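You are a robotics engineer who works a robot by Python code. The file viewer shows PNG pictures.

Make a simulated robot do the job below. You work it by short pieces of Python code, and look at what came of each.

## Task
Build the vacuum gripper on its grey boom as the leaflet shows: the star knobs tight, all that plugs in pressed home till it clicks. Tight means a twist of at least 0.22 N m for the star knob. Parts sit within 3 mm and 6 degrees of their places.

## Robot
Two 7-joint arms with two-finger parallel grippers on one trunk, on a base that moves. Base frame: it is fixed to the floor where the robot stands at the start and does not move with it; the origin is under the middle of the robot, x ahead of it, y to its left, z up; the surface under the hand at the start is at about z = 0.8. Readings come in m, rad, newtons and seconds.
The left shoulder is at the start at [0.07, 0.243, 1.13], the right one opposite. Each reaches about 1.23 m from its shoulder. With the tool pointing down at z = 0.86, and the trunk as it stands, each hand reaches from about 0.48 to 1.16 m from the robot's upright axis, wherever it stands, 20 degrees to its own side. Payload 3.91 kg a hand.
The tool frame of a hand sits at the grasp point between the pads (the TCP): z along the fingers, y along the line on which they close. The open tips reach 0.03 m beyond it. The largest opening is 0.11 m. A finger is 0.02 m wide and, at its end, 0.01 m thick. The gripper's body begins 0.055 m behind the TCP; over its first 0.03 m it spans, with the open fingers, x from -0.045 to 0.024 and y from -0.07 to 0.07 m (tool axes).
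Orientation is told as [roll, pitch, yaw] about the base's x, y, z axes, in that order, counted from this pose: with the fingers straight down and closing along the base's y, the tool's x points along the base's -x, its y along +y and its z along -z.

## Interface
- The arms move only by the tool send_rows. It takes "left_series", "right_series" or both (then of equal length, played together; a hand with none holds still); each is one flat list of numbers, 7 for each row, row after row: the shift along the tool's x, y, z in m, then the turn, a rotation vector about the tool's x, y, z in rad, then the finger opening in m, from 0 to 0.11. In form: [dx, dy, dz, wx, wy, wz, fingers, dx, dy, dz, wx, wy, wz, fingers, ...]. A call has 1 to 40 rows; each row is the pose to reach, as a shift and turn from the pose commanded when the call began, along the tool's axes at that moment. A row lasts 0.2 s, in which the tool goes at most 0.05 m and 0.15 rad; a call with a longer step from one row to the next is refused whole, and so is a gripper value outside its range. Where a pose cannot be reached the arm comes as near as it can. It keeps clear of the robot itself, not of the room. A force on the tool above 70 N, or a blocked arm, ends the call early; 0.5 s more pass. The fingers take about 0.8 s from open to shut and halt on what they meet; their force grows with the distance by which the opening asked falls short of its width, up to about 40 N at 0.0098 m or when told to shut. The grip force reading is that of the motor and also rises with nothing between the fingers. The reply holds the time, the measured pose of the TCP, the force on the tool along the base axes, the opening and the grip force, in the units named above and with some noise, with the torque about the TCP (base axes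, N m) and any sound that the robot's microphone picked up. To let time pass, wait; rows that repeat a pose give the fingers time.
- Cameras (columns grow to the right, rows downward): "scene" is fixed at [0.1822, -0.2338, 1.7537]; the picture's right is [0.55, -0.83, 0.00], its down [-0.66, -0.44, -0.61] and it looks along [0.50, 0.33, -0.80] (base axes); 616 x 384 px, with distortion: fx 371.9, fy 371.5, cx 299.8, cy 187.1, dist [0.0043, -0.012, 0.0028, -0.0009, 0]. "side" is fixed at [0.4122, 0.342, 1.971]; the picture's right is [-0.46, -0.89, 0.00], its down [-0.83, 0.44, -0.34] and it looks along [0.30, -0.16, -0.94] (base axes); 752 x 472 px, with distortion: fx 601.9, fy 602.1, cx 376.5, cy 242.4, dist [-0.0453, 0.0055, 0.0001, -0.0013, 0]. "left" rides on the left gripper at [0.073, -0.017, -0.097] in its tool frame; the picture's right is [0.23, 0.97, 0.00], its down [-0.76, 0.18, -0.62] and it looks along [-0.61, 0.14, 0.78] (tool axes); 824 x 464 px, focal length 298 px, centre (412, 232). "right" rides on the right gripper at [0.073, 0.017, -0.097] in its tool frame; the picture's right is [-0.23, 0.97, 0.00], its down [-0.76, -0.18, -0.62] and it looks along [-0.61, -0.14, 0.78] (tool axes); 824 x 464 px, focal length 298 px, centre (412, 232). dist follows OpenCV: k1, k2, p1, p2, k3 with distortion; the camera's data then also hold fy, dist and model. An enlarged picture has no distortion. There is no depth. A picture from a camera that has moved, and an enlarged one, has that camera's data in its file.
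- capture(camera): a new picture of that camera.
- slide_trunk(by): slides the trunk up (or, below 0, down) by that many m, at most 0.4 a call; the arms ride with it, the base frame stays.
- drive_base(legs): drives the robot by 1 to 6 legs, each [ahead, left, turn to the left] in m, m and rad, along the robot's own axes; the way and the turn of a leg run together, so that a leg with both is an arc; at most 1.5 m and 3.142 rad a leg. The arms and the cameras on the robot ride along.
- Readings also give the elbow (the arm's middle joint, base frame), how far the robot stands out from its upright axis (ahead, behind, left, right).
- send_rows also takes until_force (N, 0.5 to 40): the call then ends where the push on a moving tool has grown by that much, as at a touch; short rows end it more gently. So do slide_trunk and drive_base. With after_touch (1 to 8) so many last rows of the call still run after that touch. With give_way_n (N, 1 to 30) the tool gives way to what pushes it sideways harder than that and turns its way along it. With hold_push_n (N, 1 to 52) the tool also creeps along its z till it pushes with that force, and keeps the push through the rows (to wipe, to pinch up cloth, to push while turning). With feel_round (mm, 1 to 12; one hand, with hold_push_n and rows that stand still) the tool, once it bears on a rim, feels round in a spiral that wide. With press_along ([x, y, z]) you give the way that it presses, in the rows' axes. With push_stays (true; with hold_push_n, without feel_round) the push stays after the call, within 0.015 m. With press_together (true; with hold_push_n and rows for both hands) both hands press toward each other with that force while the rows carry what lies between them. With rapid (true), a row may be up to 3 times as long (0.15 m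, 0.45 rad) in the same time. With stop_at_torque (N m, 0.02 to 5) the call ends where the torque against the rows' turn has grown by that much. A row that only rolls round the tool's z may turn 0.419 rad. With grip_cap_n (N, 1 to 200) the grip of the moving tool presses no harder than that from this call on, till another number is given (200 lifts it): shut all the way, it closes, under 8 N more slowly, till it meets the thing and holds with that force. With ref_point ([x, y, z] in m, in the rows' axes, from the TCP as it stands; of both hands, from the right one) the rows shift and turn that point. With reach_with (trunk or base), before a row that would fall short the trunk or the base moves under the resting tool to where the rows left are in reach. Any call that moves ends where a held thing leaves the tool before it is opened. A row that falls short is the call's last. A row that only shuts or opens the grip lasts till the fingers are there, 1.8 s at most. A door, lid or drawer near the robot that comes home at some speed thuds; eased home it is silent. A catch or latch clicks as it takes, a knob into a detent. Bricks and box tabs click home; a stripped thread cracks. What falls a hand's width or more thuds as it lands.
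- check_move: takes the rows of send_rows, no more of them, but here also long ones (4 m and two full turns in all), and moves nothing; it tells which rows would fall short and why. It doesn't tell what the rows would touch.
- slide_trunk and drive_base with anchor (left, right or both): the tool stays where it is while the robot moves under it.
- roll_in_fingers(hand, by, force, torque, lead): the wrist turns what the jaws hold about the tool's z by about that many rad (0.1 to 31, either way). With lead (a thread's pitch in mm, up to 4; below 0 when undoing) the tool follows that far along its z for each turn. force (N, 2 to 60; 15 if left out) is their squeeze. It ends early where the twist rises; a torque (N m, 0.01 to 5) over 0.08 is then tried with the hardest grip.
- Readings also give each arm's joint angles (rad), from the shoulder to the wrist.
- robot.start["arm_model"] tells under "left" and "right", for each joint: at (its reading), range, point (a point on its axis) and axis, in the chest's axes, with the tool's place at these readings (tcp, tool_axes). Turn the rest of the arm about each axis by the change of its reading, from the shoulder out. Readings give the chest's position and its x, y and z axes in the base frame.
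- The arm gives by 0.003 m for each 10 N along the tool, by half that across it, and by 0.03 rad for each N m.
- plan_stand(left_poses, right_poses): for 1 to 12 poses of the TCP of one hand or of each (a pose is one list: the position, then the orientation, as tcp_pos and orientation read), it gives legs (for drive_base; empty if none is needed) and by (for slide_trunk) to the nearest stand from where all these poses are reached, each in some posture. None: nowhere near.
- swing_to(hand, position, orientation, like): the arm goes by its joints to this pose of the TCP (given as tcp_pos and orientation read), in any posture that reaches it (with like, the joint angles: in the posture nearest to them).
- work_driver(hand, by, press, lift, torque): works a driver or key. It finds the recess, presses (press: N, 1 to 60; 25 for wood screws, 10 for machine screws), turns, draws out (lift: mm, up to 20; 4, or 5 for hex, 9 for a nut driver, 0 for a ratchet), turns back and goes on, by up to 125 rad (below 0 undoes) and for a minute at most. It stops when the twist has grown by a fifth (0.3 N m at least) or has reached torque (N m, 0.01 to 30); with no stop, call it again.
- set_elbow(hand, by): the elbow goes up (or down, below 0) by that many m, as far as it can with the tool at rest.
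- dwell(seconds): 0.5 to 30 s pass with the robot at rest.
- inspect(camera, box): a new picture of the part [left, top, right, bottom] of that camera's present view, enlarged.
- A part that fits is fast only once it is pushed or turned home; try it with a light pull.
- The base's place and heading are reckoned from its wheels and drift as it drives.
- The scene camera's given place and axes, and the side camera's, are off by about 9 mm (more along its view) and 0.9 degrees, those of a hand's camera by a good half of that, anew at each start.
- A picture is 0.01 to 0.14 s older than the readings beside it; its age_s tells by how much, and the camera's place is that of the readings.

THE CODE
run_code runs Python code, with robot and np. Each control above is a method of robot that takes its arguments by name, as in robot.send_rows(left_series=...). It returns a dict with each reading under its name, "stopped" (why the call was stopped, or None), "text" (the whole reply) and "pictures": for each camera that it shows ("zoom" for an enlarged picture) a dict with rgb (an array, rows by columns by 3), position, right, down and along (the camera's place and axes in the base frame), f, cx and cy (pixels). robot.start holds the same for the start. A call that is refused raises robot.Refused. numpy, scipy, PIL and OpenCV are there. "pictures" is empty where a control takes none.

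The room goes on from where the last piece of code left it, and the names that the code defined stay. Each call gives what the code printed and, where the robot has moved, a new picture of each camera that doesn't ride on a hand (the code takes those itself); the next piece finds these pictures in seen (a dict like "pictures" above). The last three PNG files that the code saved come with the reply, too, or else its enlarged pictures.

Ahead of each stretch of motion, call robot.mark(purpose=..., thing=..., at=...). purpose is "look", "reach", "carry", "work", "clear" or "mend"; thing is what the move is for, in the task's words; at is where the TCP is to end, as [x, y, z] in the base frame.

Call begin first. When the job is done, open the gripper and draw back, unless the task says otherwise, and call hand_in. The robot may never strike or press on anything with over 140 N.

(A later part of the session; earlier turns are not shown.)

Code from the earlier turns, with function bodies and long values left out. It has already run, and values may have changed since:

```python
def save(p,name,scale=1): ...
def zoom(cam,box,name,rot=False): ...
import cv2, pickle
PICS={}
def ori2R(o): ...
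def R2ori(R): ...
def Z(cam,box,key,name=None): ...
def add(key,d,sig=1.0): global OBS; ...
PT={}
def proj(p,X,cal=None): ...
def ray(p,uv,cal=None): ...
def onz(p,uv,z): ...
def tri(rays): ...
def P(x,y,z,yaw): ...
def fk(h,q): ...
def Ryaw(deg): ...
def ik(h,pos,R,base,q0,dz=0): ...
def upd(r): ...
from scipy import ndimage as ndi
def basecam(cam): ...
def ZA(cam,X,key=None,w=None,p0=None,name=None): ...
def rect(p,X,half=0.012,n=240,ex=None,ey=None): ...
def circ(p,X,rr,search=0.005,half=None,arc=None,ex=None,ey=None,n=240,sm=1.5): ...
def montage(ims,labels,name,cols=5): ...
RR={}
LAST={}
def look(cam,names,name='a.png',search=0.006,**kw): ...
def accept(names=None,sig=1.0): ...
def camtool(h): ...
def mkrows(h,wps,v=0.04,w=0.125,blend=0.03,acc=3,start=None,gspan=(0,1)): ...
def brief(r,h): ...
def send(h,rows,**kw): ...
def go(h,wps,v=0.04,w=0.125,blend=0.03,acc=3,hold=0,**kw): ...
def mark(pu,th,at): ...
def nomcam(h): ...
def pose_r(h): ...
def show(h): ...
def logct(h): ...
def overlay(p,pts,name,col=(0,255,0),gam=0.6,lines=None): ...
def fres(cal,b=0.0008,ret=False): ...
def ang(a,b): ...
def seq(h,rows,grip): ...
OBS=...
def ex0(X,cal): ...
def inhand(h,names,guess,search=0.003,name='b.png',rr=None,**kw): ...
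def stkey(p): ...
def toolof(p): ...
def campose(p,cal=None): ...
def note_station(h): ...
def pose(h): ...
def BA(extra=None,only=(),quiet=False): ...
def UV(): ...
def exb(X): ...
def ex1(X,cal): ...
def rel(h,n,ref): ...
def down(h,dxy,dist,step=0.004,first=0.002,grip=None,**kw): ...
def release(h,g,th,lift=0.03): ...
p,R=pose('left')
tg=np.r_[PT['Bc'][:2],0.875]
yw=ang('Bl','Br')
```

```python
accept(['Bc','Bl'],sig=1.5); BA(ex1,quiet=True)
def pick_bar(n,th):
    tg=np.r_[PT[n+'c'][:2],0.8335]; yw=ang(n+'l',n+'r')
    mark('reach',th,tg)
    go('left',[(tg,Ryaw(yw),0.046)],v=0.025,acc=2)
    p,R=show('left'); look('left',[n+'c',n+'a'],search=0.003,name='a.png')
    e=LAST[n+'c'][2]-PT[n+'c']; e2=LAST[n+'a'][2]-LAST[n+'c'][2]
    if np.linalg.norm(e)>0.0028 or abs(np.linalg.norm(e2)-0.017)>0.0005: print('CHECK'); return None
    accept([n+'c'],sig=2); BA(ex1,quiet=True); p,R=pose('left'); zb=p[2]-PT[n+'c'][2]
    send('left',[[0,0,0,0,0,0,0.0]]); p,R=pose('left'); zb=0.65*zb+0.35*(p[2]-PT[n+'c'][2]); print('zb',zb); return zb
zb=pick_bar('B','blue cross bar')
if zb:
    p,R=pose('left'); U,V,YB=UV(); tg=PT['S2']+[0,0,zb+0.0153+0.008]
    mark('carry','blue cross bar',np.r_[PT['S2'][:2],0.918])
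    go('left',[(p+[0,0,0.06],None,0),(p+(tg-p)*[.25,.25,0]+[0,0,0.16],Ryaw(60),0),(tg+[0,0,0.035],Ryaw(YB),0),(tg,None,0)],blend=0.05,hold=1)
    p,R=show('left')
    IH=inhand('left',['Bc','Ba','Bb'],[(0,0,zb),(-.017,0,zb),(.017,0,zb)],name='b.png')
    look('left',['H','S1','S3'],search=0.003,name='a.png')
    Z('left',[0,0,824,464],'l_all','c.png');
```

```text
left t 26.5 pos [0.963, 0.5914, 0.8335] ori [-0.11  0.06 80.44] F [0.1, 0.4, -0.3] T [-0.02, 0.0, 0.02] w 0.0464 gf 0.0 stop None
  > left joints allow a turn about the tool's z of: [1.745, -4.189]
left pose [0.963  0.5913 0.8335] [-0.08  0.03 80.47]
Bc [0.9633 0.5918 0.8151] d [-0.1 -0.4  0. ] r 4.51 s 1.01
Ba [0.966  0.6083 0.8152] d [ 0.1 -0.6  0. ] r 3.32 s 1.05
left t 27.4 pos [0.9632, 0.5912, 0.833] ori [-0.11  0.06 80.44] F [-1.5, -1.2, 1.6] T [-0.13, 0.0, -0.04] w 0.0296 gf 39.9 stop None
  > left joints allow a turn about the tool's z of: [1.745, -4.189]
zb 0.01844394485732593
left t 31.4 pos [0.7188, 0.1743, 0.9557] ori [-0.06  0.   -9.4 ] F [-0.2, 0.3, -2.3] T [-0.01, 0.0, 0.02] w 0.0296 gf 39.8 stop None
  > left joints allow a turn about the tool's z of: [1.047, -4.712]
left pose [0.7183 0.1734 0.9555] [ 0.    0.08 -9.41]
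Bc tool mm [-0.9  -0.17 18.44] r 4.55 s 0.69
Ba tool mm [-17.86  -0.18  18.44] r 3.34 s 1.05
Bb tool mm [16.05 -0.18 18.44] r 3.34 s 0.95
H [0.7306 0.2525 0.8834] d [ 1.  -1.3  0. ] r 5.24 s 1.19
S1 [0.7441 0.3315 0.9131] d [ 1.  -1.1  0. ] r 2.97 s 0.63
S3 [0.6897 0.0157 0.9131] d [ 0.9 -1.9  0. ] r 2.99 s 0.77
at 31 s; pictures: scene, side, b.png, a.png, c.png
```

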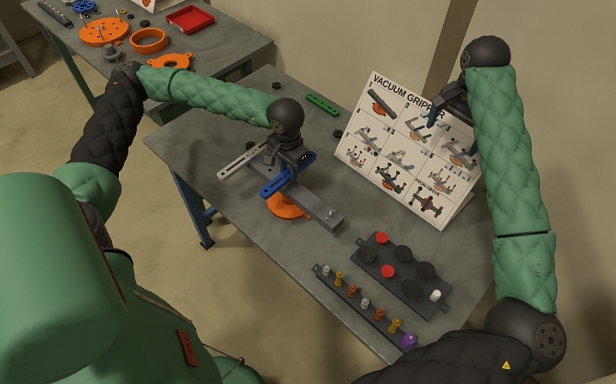

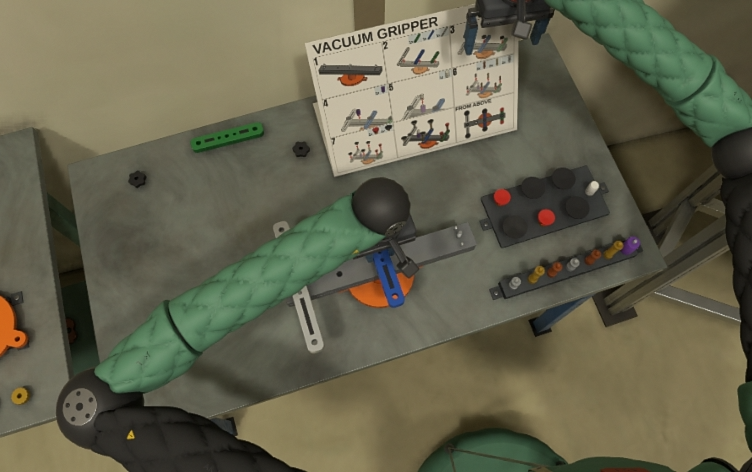

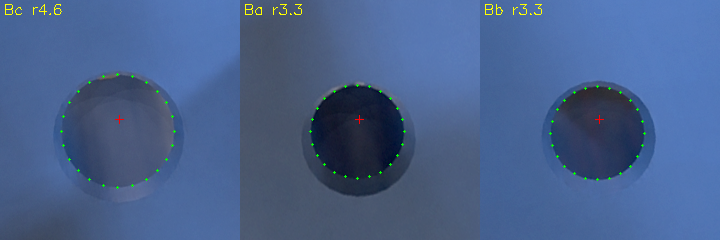

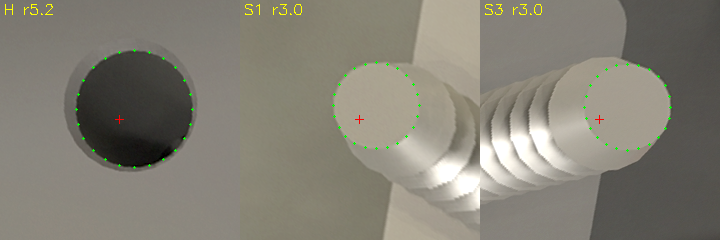

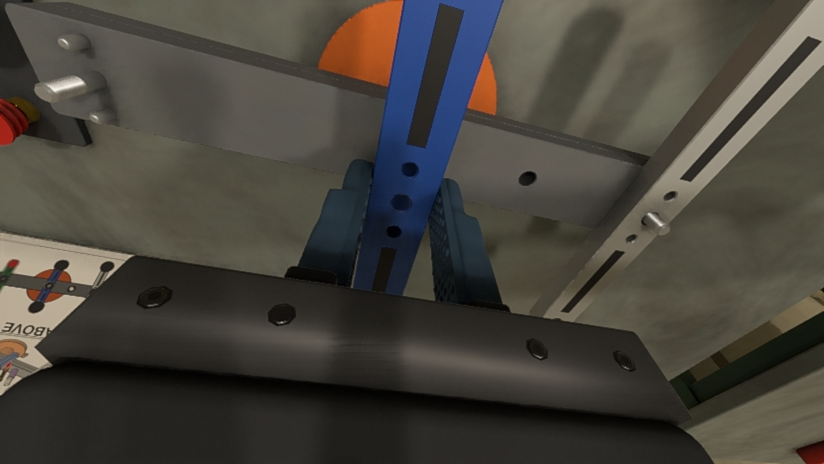

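```python
def place_bar(n,S,zb):
    p,R=show('left')
    c=(IH[n+'a']+IH[n+'b'])/2; sp=np.linalg.norm(IH[n+'a']-IH[n+'b']); cam=R.T@(campose(basecam('left'))[0]-p)
    c=cam+(c-cam)*(1+0.6*(0.034/sp-1)); print('hole in tool',c*1000,sp)
    s=R.T@(PT[S]-p); print('stud in tool',s*1000)
    U,V,YB=UV(); b=IH[n+'b']-IH[n+'a']; vt=R.T@(-V); dyaw=np.arctan2(vt[1],vt[0])-np.arctan2(b[1],b[0]); print('dyaw',np.degrees(dyaw))
    zd=R.T@np.array([0,0,-1.]); gap=s[2]-(c[2]+0.0153); dxy=(s-c-zd*gap)[:2]; print(dxy*1000,gap)
    tot=gap+0.0289+0.004
    zs=np.r_[0.001,np.arange(0.004,tot,0.004),tot]
    r=send('left',[[dxy[0]+zd[0]*z,dxy[1]+zd[1]*z,z,0,0,dyaw,0] for z in zs],until_force=10)
    p,R=show('left'); print('gap to seat',(p[2]-c[2]-0.0153-PT['H'][2]-0.0008)*1000)
    inhand('left',[S],[(0,0,p[2]-PT[S][2])],name='b.png',search=0.002)
    Z('left',[320,80,480,260],'l_s1b','a.png')
accept(sig=1.5); BA(ex1,quiet=True)
place_bar('B','S2',zb)
```

```text
left pose [0.7179 0.1742 0.9552] [ 0.02  0.09 -9.4 ]
hole in tool [-1.0263 -0.1582 18.6356] 0.03390561393389018
stud in tool [ 1.4102  0.0105 42.3065]
dyaw 0.3124014263050342
[2.4497 0.1717] 0.008370869184321943
left t 34.0 pos [0.7159, 0.1749, 0.9191] ori [-0.06  0.06 -9.85] F [1.0, -2.0, 5.8] T [-0.04, 0.13, 0.02] w 0.0296 gf 39.9 stop None
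  > left joints allow a turn about the tool's z of: [1.047, -4.712]
left pose [0.7158 0.1752 0.9187] [-0.08  0.08 -9.85]
gap to seat 0.8908104681707669
S2 tool mm [-1.39  0.04  5.83] r 3.0 s 0.76
at 34 s; pictures: scene, side, b.png, a.png
```

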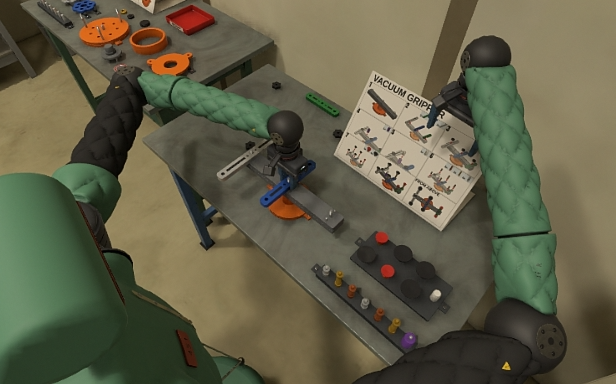

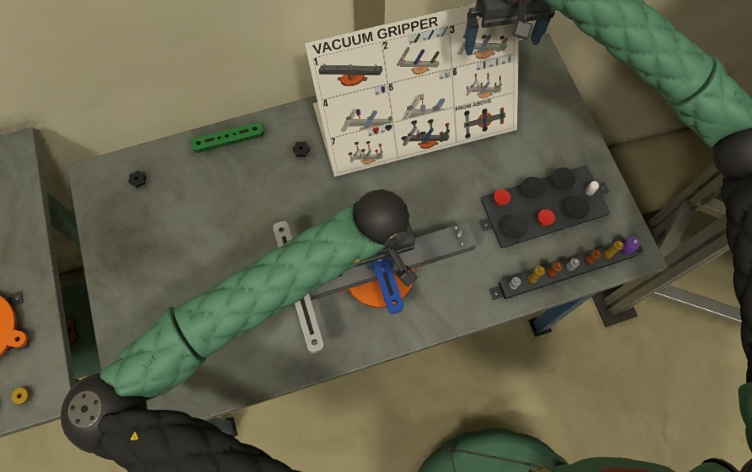

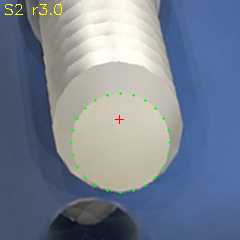

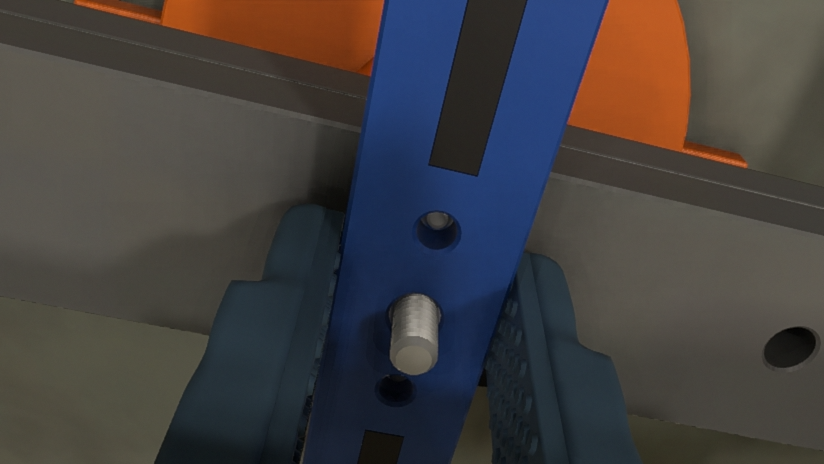

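```python
release('left',0.05,'blue cross bar')
p,R=pose('left'); tg=np.r_[PT['Gc'][:2],0.875]; yw=ang('Gl','Gr')
mark('reach','green cross bar',np.r_[PT['Gc'][:2],0.833])
wps=[(p+[0,0,0.075],None,0.05),(tg+[0,0,0.075],Ryaw(yw),0.05),(tg,None,0.05)]
print(robot.check_move(left_series=[float(x) for x in mkrows('left',wps,blend=0.04).ravel()])['text'])
go('left',wps,blend=0.04)
show('left')
look('left',['Gc','Ga','Gb','Gl','Gr','K3'],search=0.004,name='a.png')
Z('left',[0,0,824,464],'l_all','b.png');
```

```text
left t 35.8 pos [0.7171, 0.1745, 0.919] ori [-0.06  0.11 -9.85] F [0.0, 0.4, 0.4] T [-0.01, 0.0, -0.01] w 0.0505 gf 0.1 stop None
  > left joints allow a turn about the tool's z of: [1.047, -4.712]
every row is in reach
left t 39.8 pos [1.1472, 0.3241, 0.8732] ori [ 0.06  0.23 78.32] F [0.0, -0.5, -0.2] T [-0.01, 0.02, 0.02] w 0.0505 gf 0.0 stop None
  > left joints allow a turn about the tool's z of: [1.745, -4.189]
left pose [1.1469 0.3253 0.8719] [-0.01  0.22 78.43]
Gc [1.1472 0.3245 0.8148] d [ 0.2 -0.9  0. ] r 4.52 s 0.99
Ga [1.1505 0.3409 0.8151] d [ 0.8 -1.1  0. ] r 3.32 s 1.04
Gb [1.1438 0.3078 0.8151] d [ 0.8 -0.9  0. ] r 3.32 s 0.95
Gl [1.1596 0.3858 0.8149] d [ 0.3 -1.4  0. ] r 5.2 s 1.09
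Gr [1.1347 0.2631 0.8149] d [ 0.3 -0.6  0. ] r 5.2 s 0.93
K3 [1.1426 0.5355 0.8151] d [ 1.1 -1.3  0. ] r 4.0 s 0.18
at 40 s; pictures: scene, side, a.png, b.png
```

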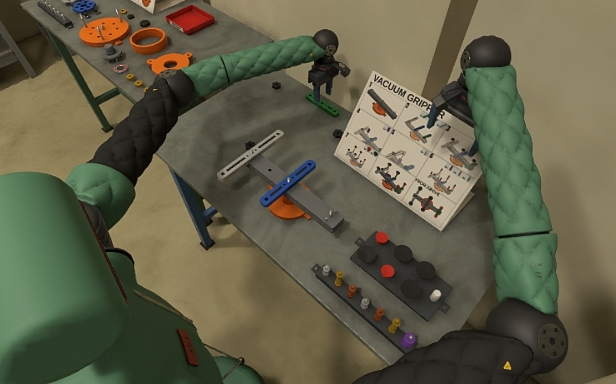

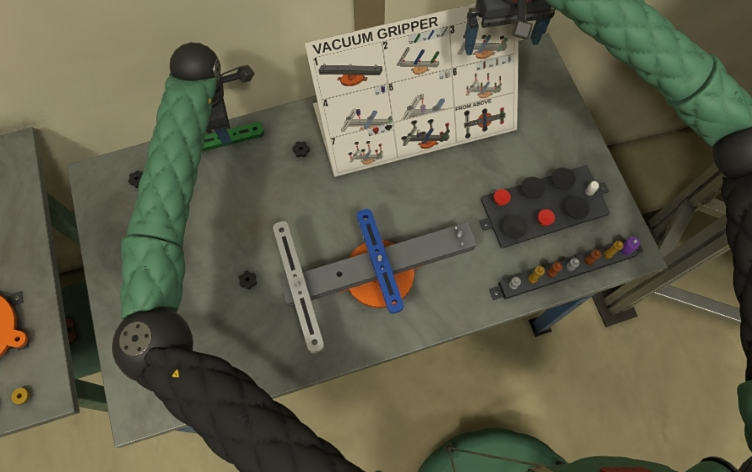

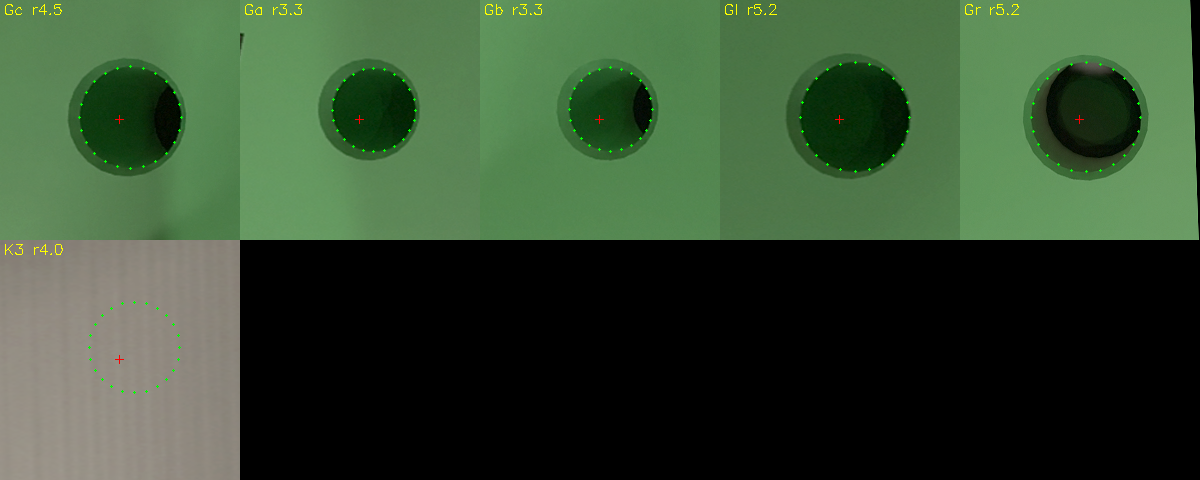

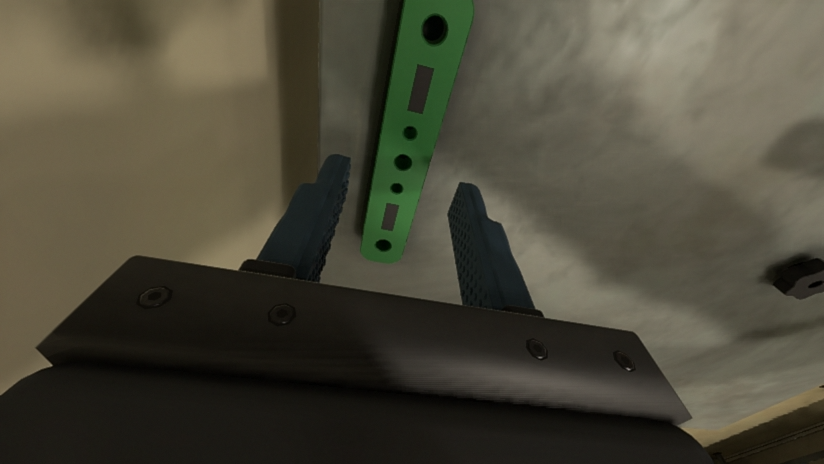

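```python
accept(['Gc','Gl','Gr'],sig=1.5); BA(ex1,quiet=True)
d=PT['Gl']-PT['Gr']; d/=np.linalg.norm(d); PT['Ga']=PT['Gc']+0.017*d; PT['Gb']=PT['Gc']-0.017*d
zb=pick_bar('G','green cross bar')
if zb:
    p,R=pose('left'); U,V,YB=UV(); tg=PT['S3']+[0,0,zb+0.0153+0.008]
    mark('carry','green cross bar',np.r_[PT['S3'][:2],0.918])
    go('left',[(p+[0,0,0.06],None,0),([0.98,0.30,0.995],Ryaw(45),0),(tg+[0,0,0.035],Ryaw(YB),0),(tg,None,0)],blend=0.06,hold=1)
    p,R=show('left')
    IH=inhand('left',['Gc','Ga','Gb'],[(0,0,zb),(-.017,0,zb),(.017,0,zb)],name='b.png')
    look('left',['H','S1','S2'],search=0.003,name='a.png')
    Z('left',[0,0,824,464],'l_all','c.png');
```

```text
left t 40.8 pos [1.1481, 0.3243, 0.8337] ori [-0.23 -0.11 78.44] F [0.5, -0.3, -0.2] T [-0.03, 0.02, 0.0] w 0.0457 gf 0.1 stop None
  > left joints allow a turn about the tool's z of: [1.745, -4.189]
left pose [1.1479 0.3249 0.8329] [-0.25 -0.12 78.44]
Gc [1.1476 0.3247 0.8145] d [ 0.5 -0.5  0. ] r 4.51 s 0.98
Ga [1.151  0.3413 0.8145] d [ 0.5 -0.6  0. ] r 3.33 s 1.13
left t 41.3 pos [1.148, 0.3244, 0.8338] ori [-0.23 -0.11 78.44] F [0.6, -0.5, 0.2] T [0.14, -0.02, 0.02] w 0.0291 gf 40.2 stop None
  > left joints allow a turn about the tool's z of: [1.745, -4.189]
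zb 0.01870631941326137
left t 45.5 pos [0.6885, 0.0153, 0.9541] ori [ 0.    0.11 -9.57] F [0.2, 0.4, -0.4] T [-0.01, 0.0, 0.01] w 0.0291 gf 40.0 stop None
  > left joints allow a turn about the tool's z of: [1.396, -4.538]
left pose [0.6888 0.0145 0.9539] [ 0.01  0.21 -9.54]
Gc tool mm [ 0.04 -0.23 18.71] r 4.57 s 0.65
Ga tool mm [-16.89  -0.22  18.71] r 3.34 s 0.97
Gb tool mm [16.96 -0.26 18.71] r 3.35 s 0.92
H [0.7304 0.2524 0.883 ] d [ 0.5 -0.9  0. ] r 5.13 s 1.13
S1 out
S2 [0.7167 0.1735 0.9128] d [ 0.4 -0.8  0. ] r 2.97 s 0.69
at 46 s; pictures: scene, side, b.png, a.png, c.png
```

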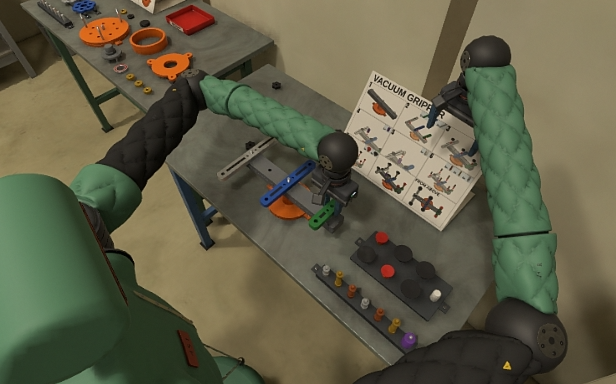

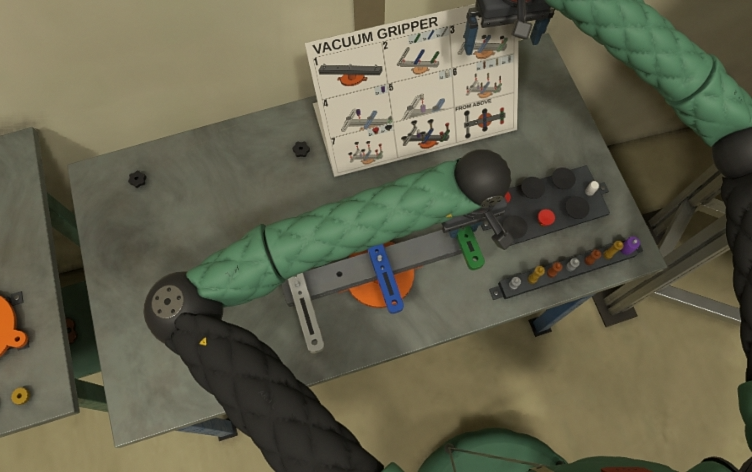

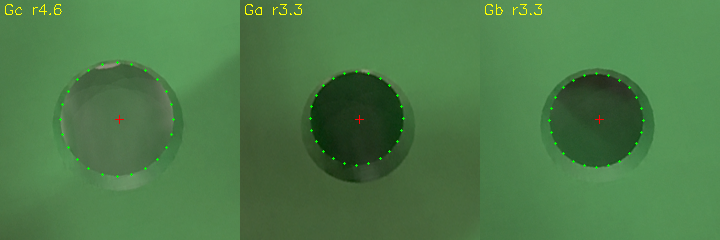

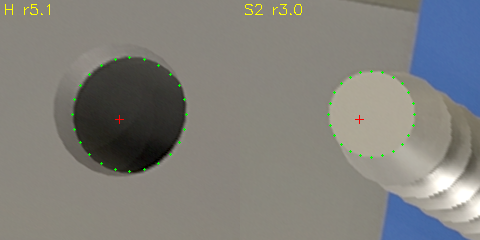

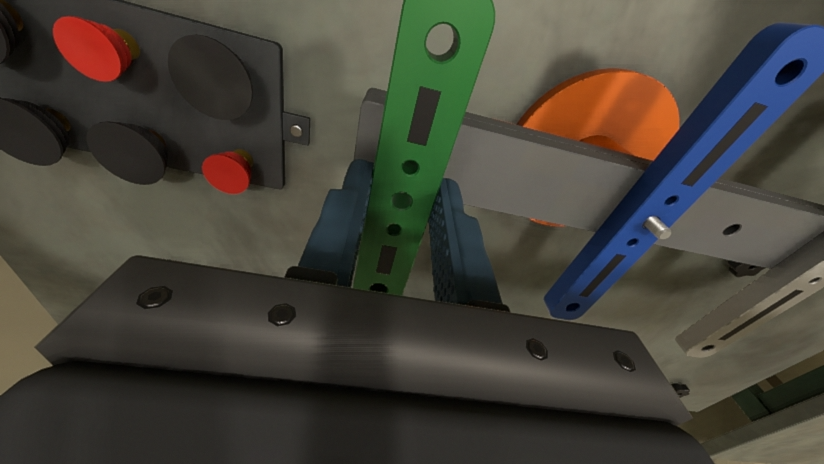

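```python
accept(sig=1.5)
for n in ['r1','r2']: RR[n]=(0.015,0.021)
for n in ['cA','cB','cC','cD']: RR[n]=(0.024,0.031)
RR['sc1']=RR['sc2']=RR['sc3']=(0.003,0.006)
def look(cam,names,name='a.png',search=0.006,**kw):
    p0=note_station(cam) if cam in('left','right') else basecam(cam); ims=[];ls=[]; LAST.clear()
    for n in names:
        uv=proj(p0,PT[n]); H,W=p0['rgb'].shape[:2]
        if not(3<uv[0]<W-3 and 3<uv[1]<H-3): print(n,'out'); continue
        a=np.linspace(0,6.28,12); ring=proj(p0,PT[n]+(RR[n][1]+search)*np.c_[np.cos(a),np.sin(a),0*a]); ext=np.abs(ring-uv).max(0)*2.05
        p=ZA(cam,PT[n],p0=p0,w=min(W,max(W/6,ext[0],ext[1]*W/H))); C,r,s,vis=circ(p,PT[n],RR[n],search,**kw)
        LAST[n]=(p['key'],proj(p,C),C,r,s); ims.append(vis); ls.append('%s r%.1f'%(n,r*1000)); print(n,C,'d',np.round((C-PT[n])*1000,1),'r',round(r*1000,2),'s',round(s,2))
    if ims: montage(ims,ls,name)
look('left',['r1','r2','cA','cB','cC','sc1'],search=0.006,name='a.png')
U,V,YB=UV(); zt=PT['H'][2]+0.0008
k1=[o[0] for o in OBS if o[1]=='S3' and PICS[o[0]]['cam']=='left' and not PICS[o[0]].get('ep0')]
ims=[]
for q in [PICS[k1[0]],ZA('left',np.r_[PT['S3'][:2],zt]-0.03*U)]:
    im,s=rect(q,np.r_[PT['S3'][:2],zt]-0.02*U,0.03,600,-U,-V); im=np.clip((im/255.)**.6*280,0,255).astype(np.uint8).copy()
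    for k in range(0,600,50): cv2.line(im,(k,0),(k,8),(0,255,0))
    ims.append(im)
montage(ims,['old','now'],'b.png')
```

```text
r1 [ 0.7368 -0.1246  0.8379] d [ 0.5 -1.7  0. ] r 17.01 s 1.09
r2 [ 0.6559 -0.1822  0.8374] d [-0.  -1.6  0. ] r 17.09 s 1.16
cA [ 0.7251 -0.1941  0.8376] d [ 0.1 -2.1  0. ] r 25.04 s 0.88
cB [ 0.7119 -0.2622  0.838 ] d [-0.9 -0.8  0. ] r 26.22 s 0.67
cC [ 0.6678 -0.1131  0.8372] d [-0.8 -1.1  0. ] r 25.04 s 0.61
sc1 [ 0.7098 -0.0749  0.8058] d [ 0.1 -1.1  0. ] r 4.62 s 1.12
at 46 s; pictures: a.png, b.png
```

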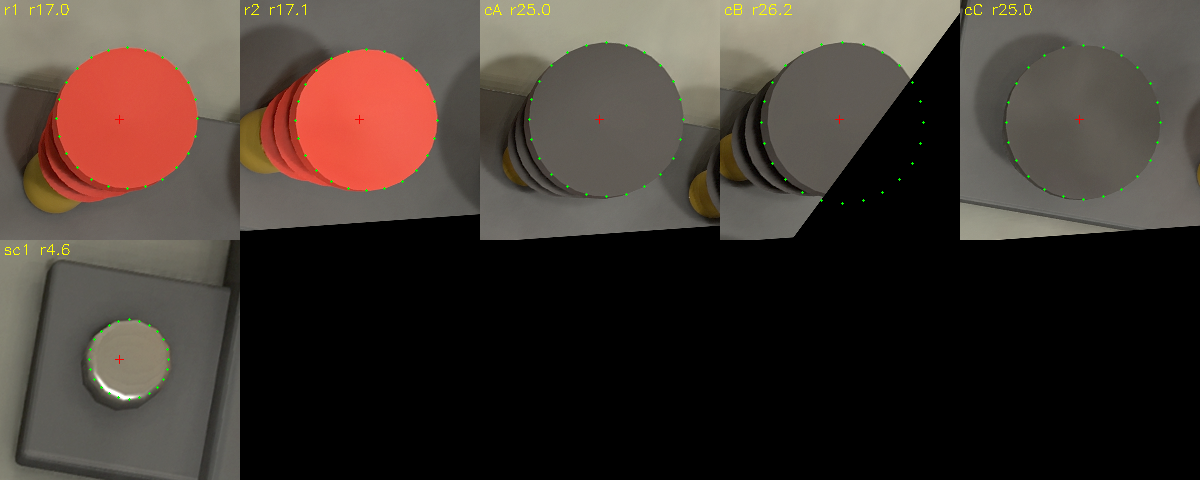

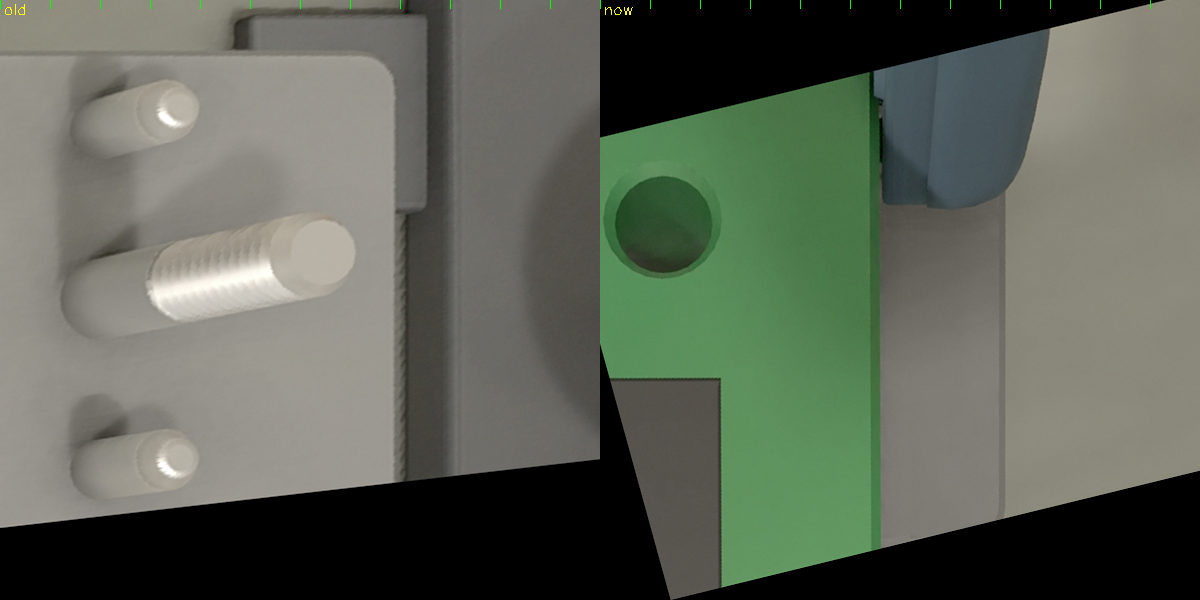

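```python
accept(['r1','r2','cA','cC'],sig=1.5); BA(ex1,quiet=True,only=['r1','r2','cA','cC','S3'])
U,V,YB=UV(); zt=PT['H'][2]+0.0008
q=ZA('left',np.r_[PT['S3'][:2],zt]-0.03*U); im,s=rect(q,np.r_[PT['S3'][:2],zt]-0.02*U,0.03,600,-U,-V)
prof=im[300:450].astype(float).mean((0,2)); g=np.gradient(ndi.gaussian_filter1d(prof,1)); e=385+np.argmax(g[385:420]); print('edge px',e)
sv=PT['S3'].copy(); PT['S3']=sv-U*0.7*(e+.5-400)*1e-4
place_bar('G','S3',zb); PT['S3']=sv
```

```text
r1 [ 0.7359 -0.1232  0.8394] [1.2 1.3 2.1]
r2 [ 0.6557 -0.181   0.8383] [0.7 1.4 1.7]
cA [ 0.7244 -0.1923  0.839 ] [1.  1.4 1.7]
cC [ 0.6676 -0.1122  0.838 ] [0.8 1.3 2.3]
S3 [0.6895 0.0161 0.9126] [0.5 0.5 0.6]
edge px 399
left pose [0.6886 0.0148 0.9539] [ 0.02  0.21 -9.51]
hole in tool [-0.1624 -0.2037 19.0118] 0.03385022167504328
stud in tool [-0.8793  1.3993 41.2414]
dyaw 0.24074596397972575
[-0.6916  1.6049] 0.006929590224913906
left t 48.5 pos [0.6897, 0.0161, 0.9182] ori [-0.11  0.17 -9.68] F [-1.9, -0.6, -0.1] T [-0.03, 0.01, 0.02] w 0.0291 gf 39.4 stop stopped in row 11 (left hand): the force on the tool changed by as much as was asked; the commanded pose now lies on the row's line, as far along as the tool got
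  > left joints allow a turn about the tool's z of: [1.396, -4.538]
  > stopped in row 11 (left hand): the force on the tool changed by as much as was asked; the commanded pose now lies on the row's line, as far along as the tool got
left pose [0.6897 0.0166 0.9186] [-0.02  0.22 -9.63]
gap to seat 0.7689136355495625
S3 tool mm [ 0.01 -0.12  6.02] r 2.99 s 0.79
at 49 s; pictures: scene, side, b.png, a.png
```

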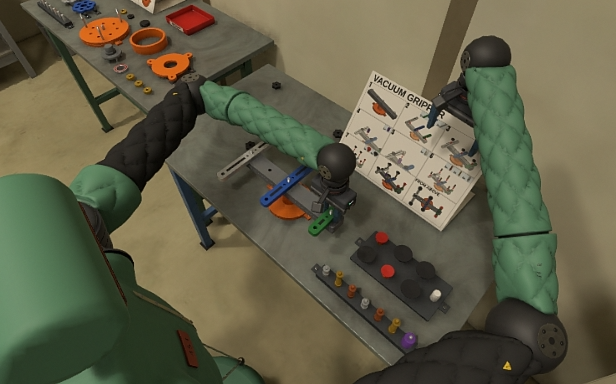

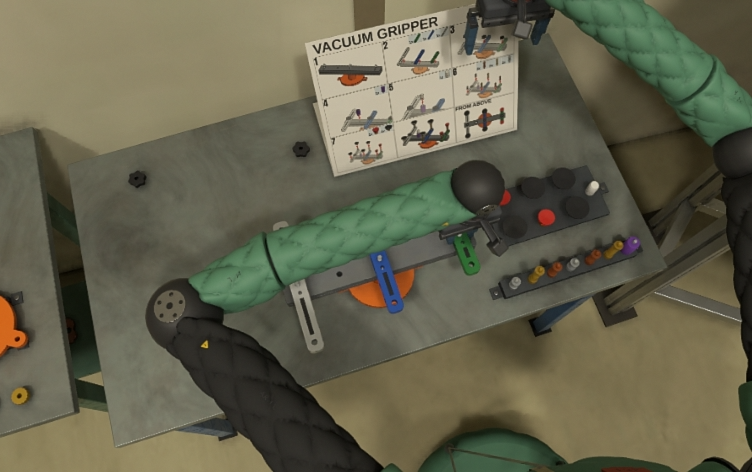

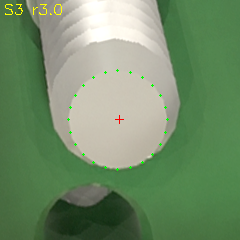

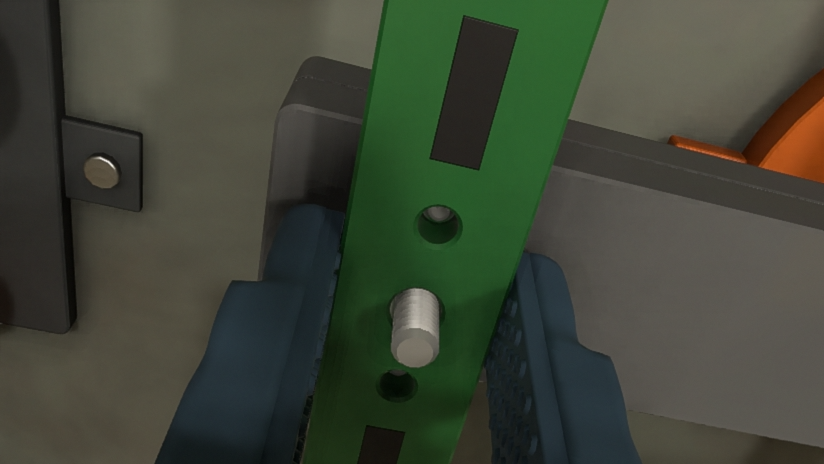

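```python
def endholes():
    U,V,YB=UV(); z=PT['H'][2]+0.016
    for n,S,L in (('W','S1',0.113),('B','S2',0.088),('G','S3',0.063)):
        for e,sg in (('n',-1),('f',1)):
            if n+e+'h' not in PT: PT[n+e+'h']=np.r_[(PT[S]+sg*L*V)[:2],z]; RR[n+e+'h']=(0.0049,0.0054)
endholes()
look('left',['r1','cA','cC','S2','S3','Bnh','Bfh','Gnh'],search=0.004,name='a.png')
ims=[]
for n in ['K1','K2','K3']:
    ks=[o[0] for o in OBS if o[1]==n and PICS[o[0]]['cam']=='left']
    q=PICS[ks[-1]] if n!='K1' else PICS[ks[-2]]
    im,s=rect(q,PT[n]+[0,0,0.0008],0.03,400); im=np.clip((im/255.)**.45*330,0,255).astype(np.uint8).copy()
    for r_ in (0.015,0.02): cv2.circle(im,(200,200),int(r_/s),(0,255,0),1)
    ims.append(im)
montage(ims,['K1','K2','K3'],'b.png')
```

```text
r1 [ 0.7355 -0.1227  0.8394] d [-0.3  0.4  0. ] r 16.85 s 1.07
cA [ 0.7241 -0.1918  0.839 ] d [-0.3  0.5  0. ] r 24.81 s 0.87
cC [ 0.6674 -0.1118  0.838 ] d [-0.2  0.4  0. ] r 24.92 s 0.63
S2 [0.7169 0.1744 0.9126] d [0.4 0.3 0. ] r 2.98 s 0.73
S3 [0.6897 0.0164 0.9126] d [0.2 0.3 0. ] r 2.99 s 0.8
Bnh out
Bfh [0.7994 0.1597 0.8988] d [-3.8  0.5  0. ] r 5.01 s 0.13
Gnh [0.6278 0.0268 0.8988] d [0.4 0.1 0. ] r 5.31 s 0.91
at 49 s; pictures: a.png, b.png
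```

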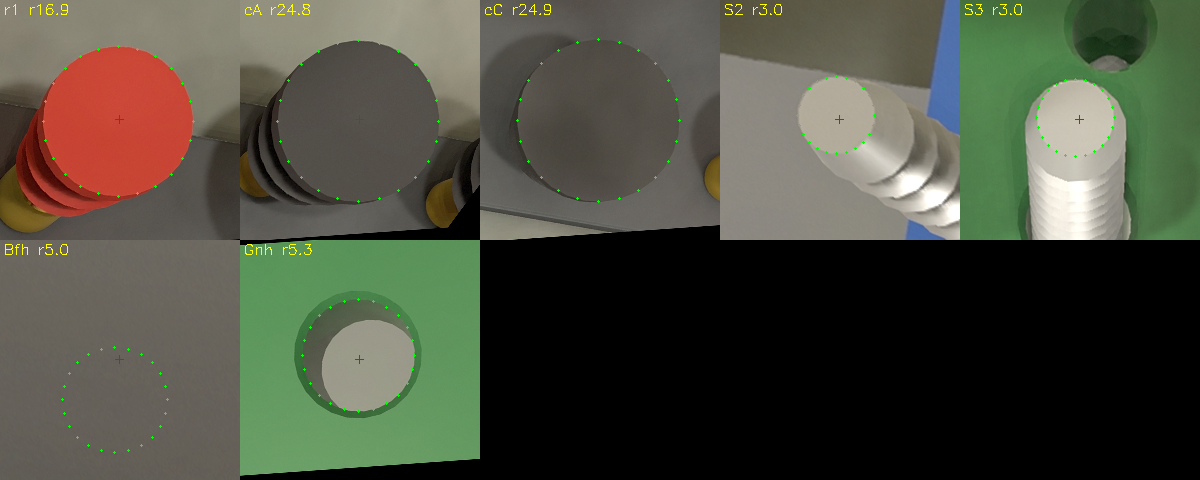

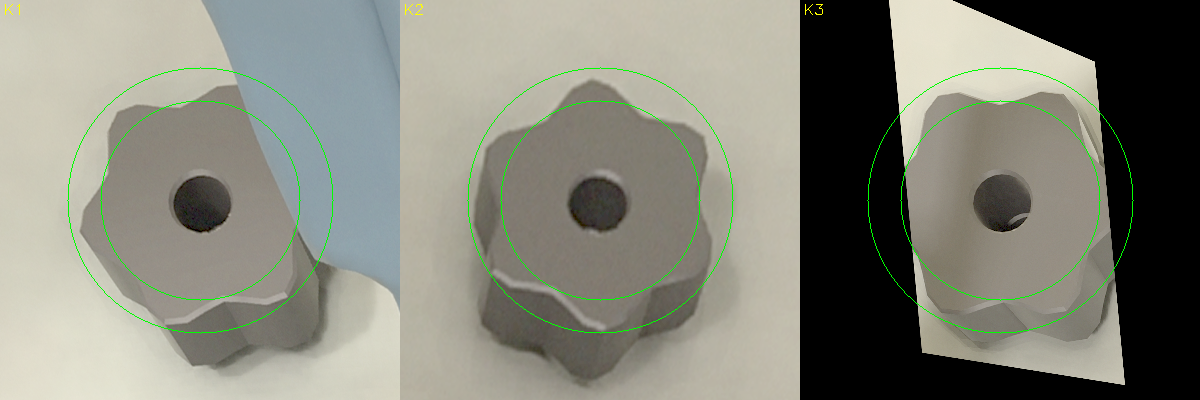

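```python
accept(['r1','cA','cC','S2','S3','Gnh'],sig=1.5)
def tool_ray(h,uv,axis,val):
    p0=basecam(h); p,R=toolof(p0); c,d=ray(p0,uv); c=R.T@(c-p); d=R.T@d; return c+d*(val-c[axis])/d[axis]
for uv in [(38,348),(690,418),(133,256),(634,330)]: print(uv,tool_ray('left',uv,0,0.024),tool_ray('left',uv,2,-0.055))
release('left',0.05,'green cross bar')
p,R=pose('left'); tg=np.r_[PT['K1'][:2],0.868]
mark('reach','star knob',np.r_[PT['K1'][:2],0.834])
go('left',[(p+[0,0,0.07],None,0.05),(np.r_[tg[:2],0.985],Ryaw(105),0.05),(tg,None,0.05)],blend=0.04,hold=1)
show('left')
def lobes(q,X,rr=0.0168):
    im,s=rect(q,X,0.026,360); g=ndi.gaussian_filter(np.sqrt(im.astype(float).mean(2)),1.2); gm=np.hypot(*np.gradient(g))
    a=np.radians(np.arange(0,360,2.)); best=[]
    for ph in np.arange(0,60,1.):
        r=(0.0166+0.0019*np.cos(6*(a-np.radians(ph))))/s
        best.append(np.sqrt(ndi.map_coordinates(ndi.maximum_filter(gm,3),[179.5-r*np.cos(a),179.5-r*np.sin(a)],order=1)).mean())
    ph=float(np.argmax(best)); vis=np.clip((im/255.)**.45*330,0,255).astype(np.uint8).copy()
    for k in range(6):
        t=np.radians(ph+60*k); cv2.circle(vis,(int(179.5-.0187/s*np.sin(t)),int(179.5-.0187/s*np.cos(t))),2,(0,255,0),-1)
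    return ph,vis
look('left',['K1'],search=0.004,name='a.png')
q=ZA('left',PT['K1'],w=220); ph,vis=lobes(q,LAST['K1'][2]+[0,0,0.0005]); print(ph); montage([vis],['K1'],'b.png')
Z('left',[0,0,824,464],'l_all','c.png');
```

```text
(38, 348) [ 0.024  -0.0541 -0.0743] [-0.0188 -0.0898 -0.055 ]
(690, 418) [ 0.024   0.053  -0.0744] [-0.0193  0.1119 -0.055 ]
(133, 256) [ 0.024  -0.0544 -0.0561] [ 0.0226 -0.0555 -0.055 ]
(634, 330) [ 0.024   0.0536 -0.0554] [ 0.0236  0.0541 -0.055 ]
left t 50.0 pos [0.6904, 0.016, 0.9182] ori [-0.11  0.17 -9.68] F [0.0, 0.6, 0.8] T [-0.01, 0.0, -0.03] w 0.0503 gf 0.1 stop None
  > left joints allow a turn about the tool's z of: [1.396, -4.538]
left t 54.9 pos [0.8265, 0.4155, 0.8687] ori [ -0.17  -0.06 104.74] F [-0.2, 0.3, 0.4] T [-0.01, -0.03, 0.05] w 0.0503 gf 0.1 stop None
  > left joints allow a turn about the tool's z of: [2.618, -3.316]
left pose [0.8266 0.4156 0.8688] [ -0.19  -0.03 104.76]
K1 [0.8265 0.4155 0.8147] d [ 0.9 -0.3  0. ] r 4.37 s 0.73
43.0
at 55 s; pictures: scene, side, a.png, b.png, c.png
```

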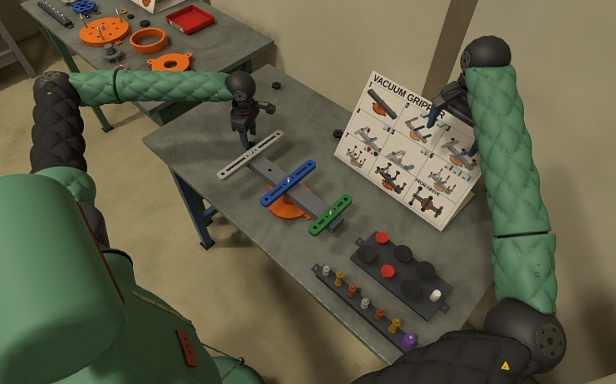

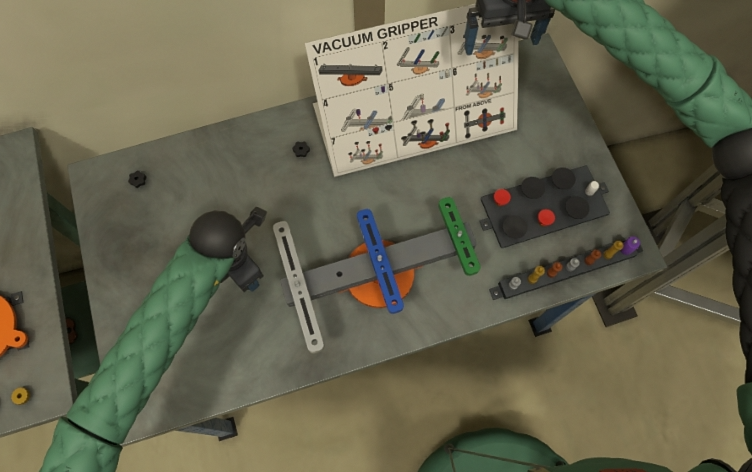

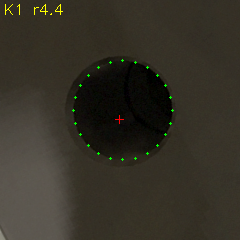

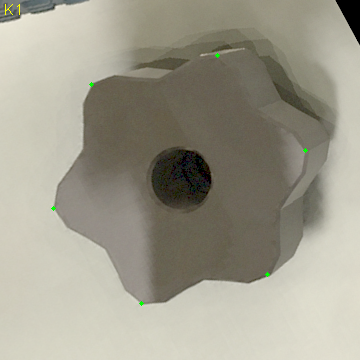

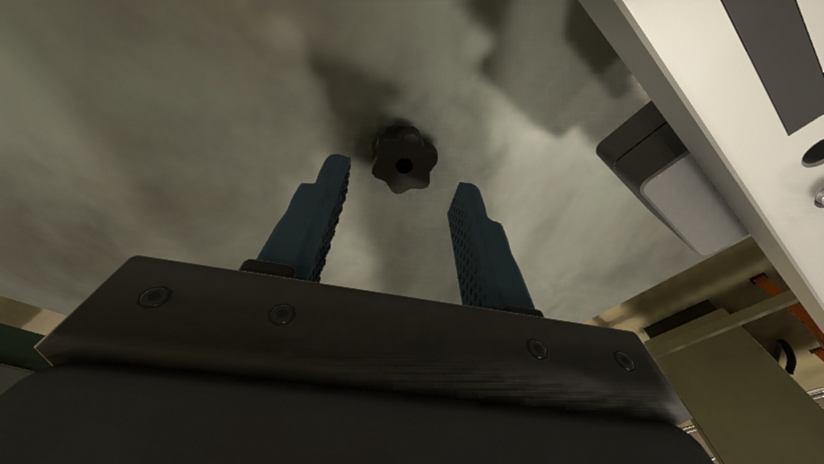

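```python
def pick_knob(n,yaw,z=0.8335,guard=True):
    accept([n],sig=1.5); BA(ex1,quiet=True)
    tg=np.r_[PT[n][:2],z]; mark('reach','star knob',tg)
    go('left',[(tg,Ryaw(yaw),0.046)],v=0.02,acc=2,hold=1,**(dict(until_force=8) if guard else {}))
    p,R=show('left'); look('left',[n],search=0.003,name='a.png')
    if np.linalg.norm(LAST[n][2]-PT[n])>0.0026 or LAST[n][4]<0.45: print('CHECK'); return None
    accept([n],sig=2); BA(ex1,quiet=True); p,R=pose('left'); k=R.T@(PT[n]-p); print('knob in tool',k*1000)
    d=k*[1,1,0] if np.linalg.norm(k[:2])>0.0003 else np.zeros(3)
    send('left',[[d[0],d[1],0,0,0,0,0.0]]*4)
    return k[2]
zk=pick_knob('K1',103.5,0.834)
if zk:
    IH=inhand('left',['K1'],[(0,0,zk)],name='b.png'); Z('left',[320,110,490,260],'l_k','c.png')
```

```text
left t 57.1 pos [0.8269, 0.4161, 0.8351] ori [  0.11  -0.11 103.76] F [-0.7, 0.3, 1.5] T [-0.01, -0.01, 0.02] w 0.0458 gf 0.0 stop None
  > left joints allow a turn about the tool's z of: [2.443, -3.316]
left pose [0.8269 0.4163 0.8349] [  0.09  -0.11 103.8 ]
K1 [0.8265 0.4162 0.8142] d [0.6 0.3 0. ] r 4.38 s 0.79
knob in tool [-0.0149  0.4965 20.7581]
left t 58.5 pos [0.8265, 0.4165, 0.8352] ori [ -0.23  -0.23 103.71] F [-0.2, 0.1, 0.1] T [0.02, -0.01, -0.01] w 0.034 gf 40.4 stop None
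  > left joints allow a turn about the tool's z of: [2.443, -3.316]
K1 tool mm [-0.19  0.   20.76] r 4.38 s 0.84
at 59 s; pictures: scene, side, a.png, b.png, c.png
```

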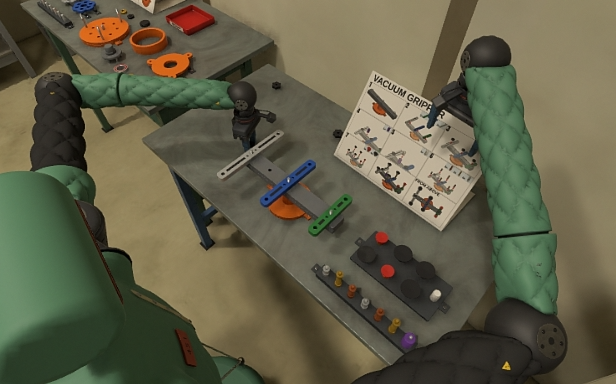

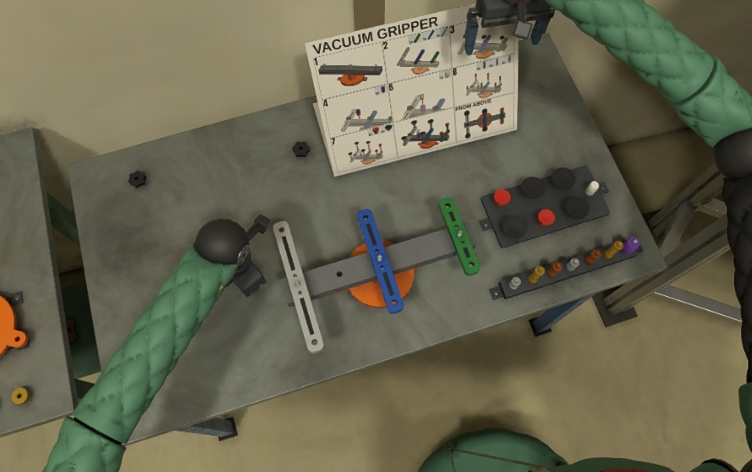

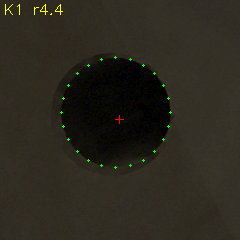

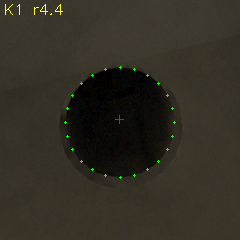

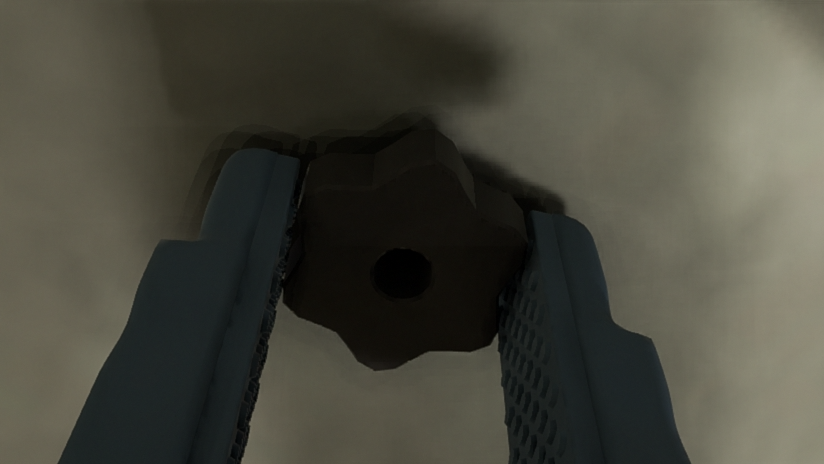

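```python
p,R=pose('left'); tg=PT['S1']+[0,0,zk+0.0153+0.006]
mark('carry','star knob',PT['S1']+[0,0,0.036])
go('left',[(np.r_[p[:2],0.98],Ryaw(125),0),(np.r_[tg[:2],0.98],Ryaw(170),0),(tg,None,0)],blend=0.04,hold=1)
p,R=show('left')
IH=inhand('left',['K1'],[(0,0,zk)],name='b.png')
U,V,YB=UV()
for n,S in zip('WBG',['S1','S2','S3']):
    for e,sg in(('n',-1),('f',1)): PT[n+e+'p']=np.r_[(PT[S]+sg*0.017*V)[:2],PT['H'][2]+0.016]; RR[n+e+'p']=(0.0032,0.0036)
look('left',['H','S2','Wfp','Wnh','Wfh','Bnh','Bfh'],search=0.003,name='a.png')
Z('left',[0,0,824,464],'l_all','c.png');
```

```text
left t 61.7 pos [0.7434, 0.3324, 0.9563] ori [  0.11  -0.11 169.71] F [0.3, -0.5, -0.6] T [0.04, 0.01, 0.01] w 0.034 gf 39.9 stop None
  > left joints allow a turn about the tool's z of: [4.014, -1.92]
left pose [0.7436 0.3325 0.9555] [  0.11  -0.14 169.74]
K1 tool mm [-0.79  0.13 20.76] r 4.6 s 0.72
H [0.7303 0.2542 0.8827] d [0. 1. 0.] r 5.23 s 1.25
S2 [0.7168 0.1753 0.9125] d [0.1 1.  0. ] r 2.98 s 0.6
Wfp [0.7609 0.3302 0.8987] d [0.5 0.8 0. ] r 3.37 s 0.67
Wnh [0.6323 0.3518 0.8988] d [0.1 0.7 0. ] r 5.34 s 0.77
Wfh out
Bnh [0.6302 0.1902 0.8988] d [0.5 1.3 0. ] r 5.13 s 1.11
Bfh [0.8041 0.1602 0.8988] d [0.8 0.9 0. ] r 5.23 s 1.25
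at 62 s; pictures: scene, side, b.png, a.png, c.png
```

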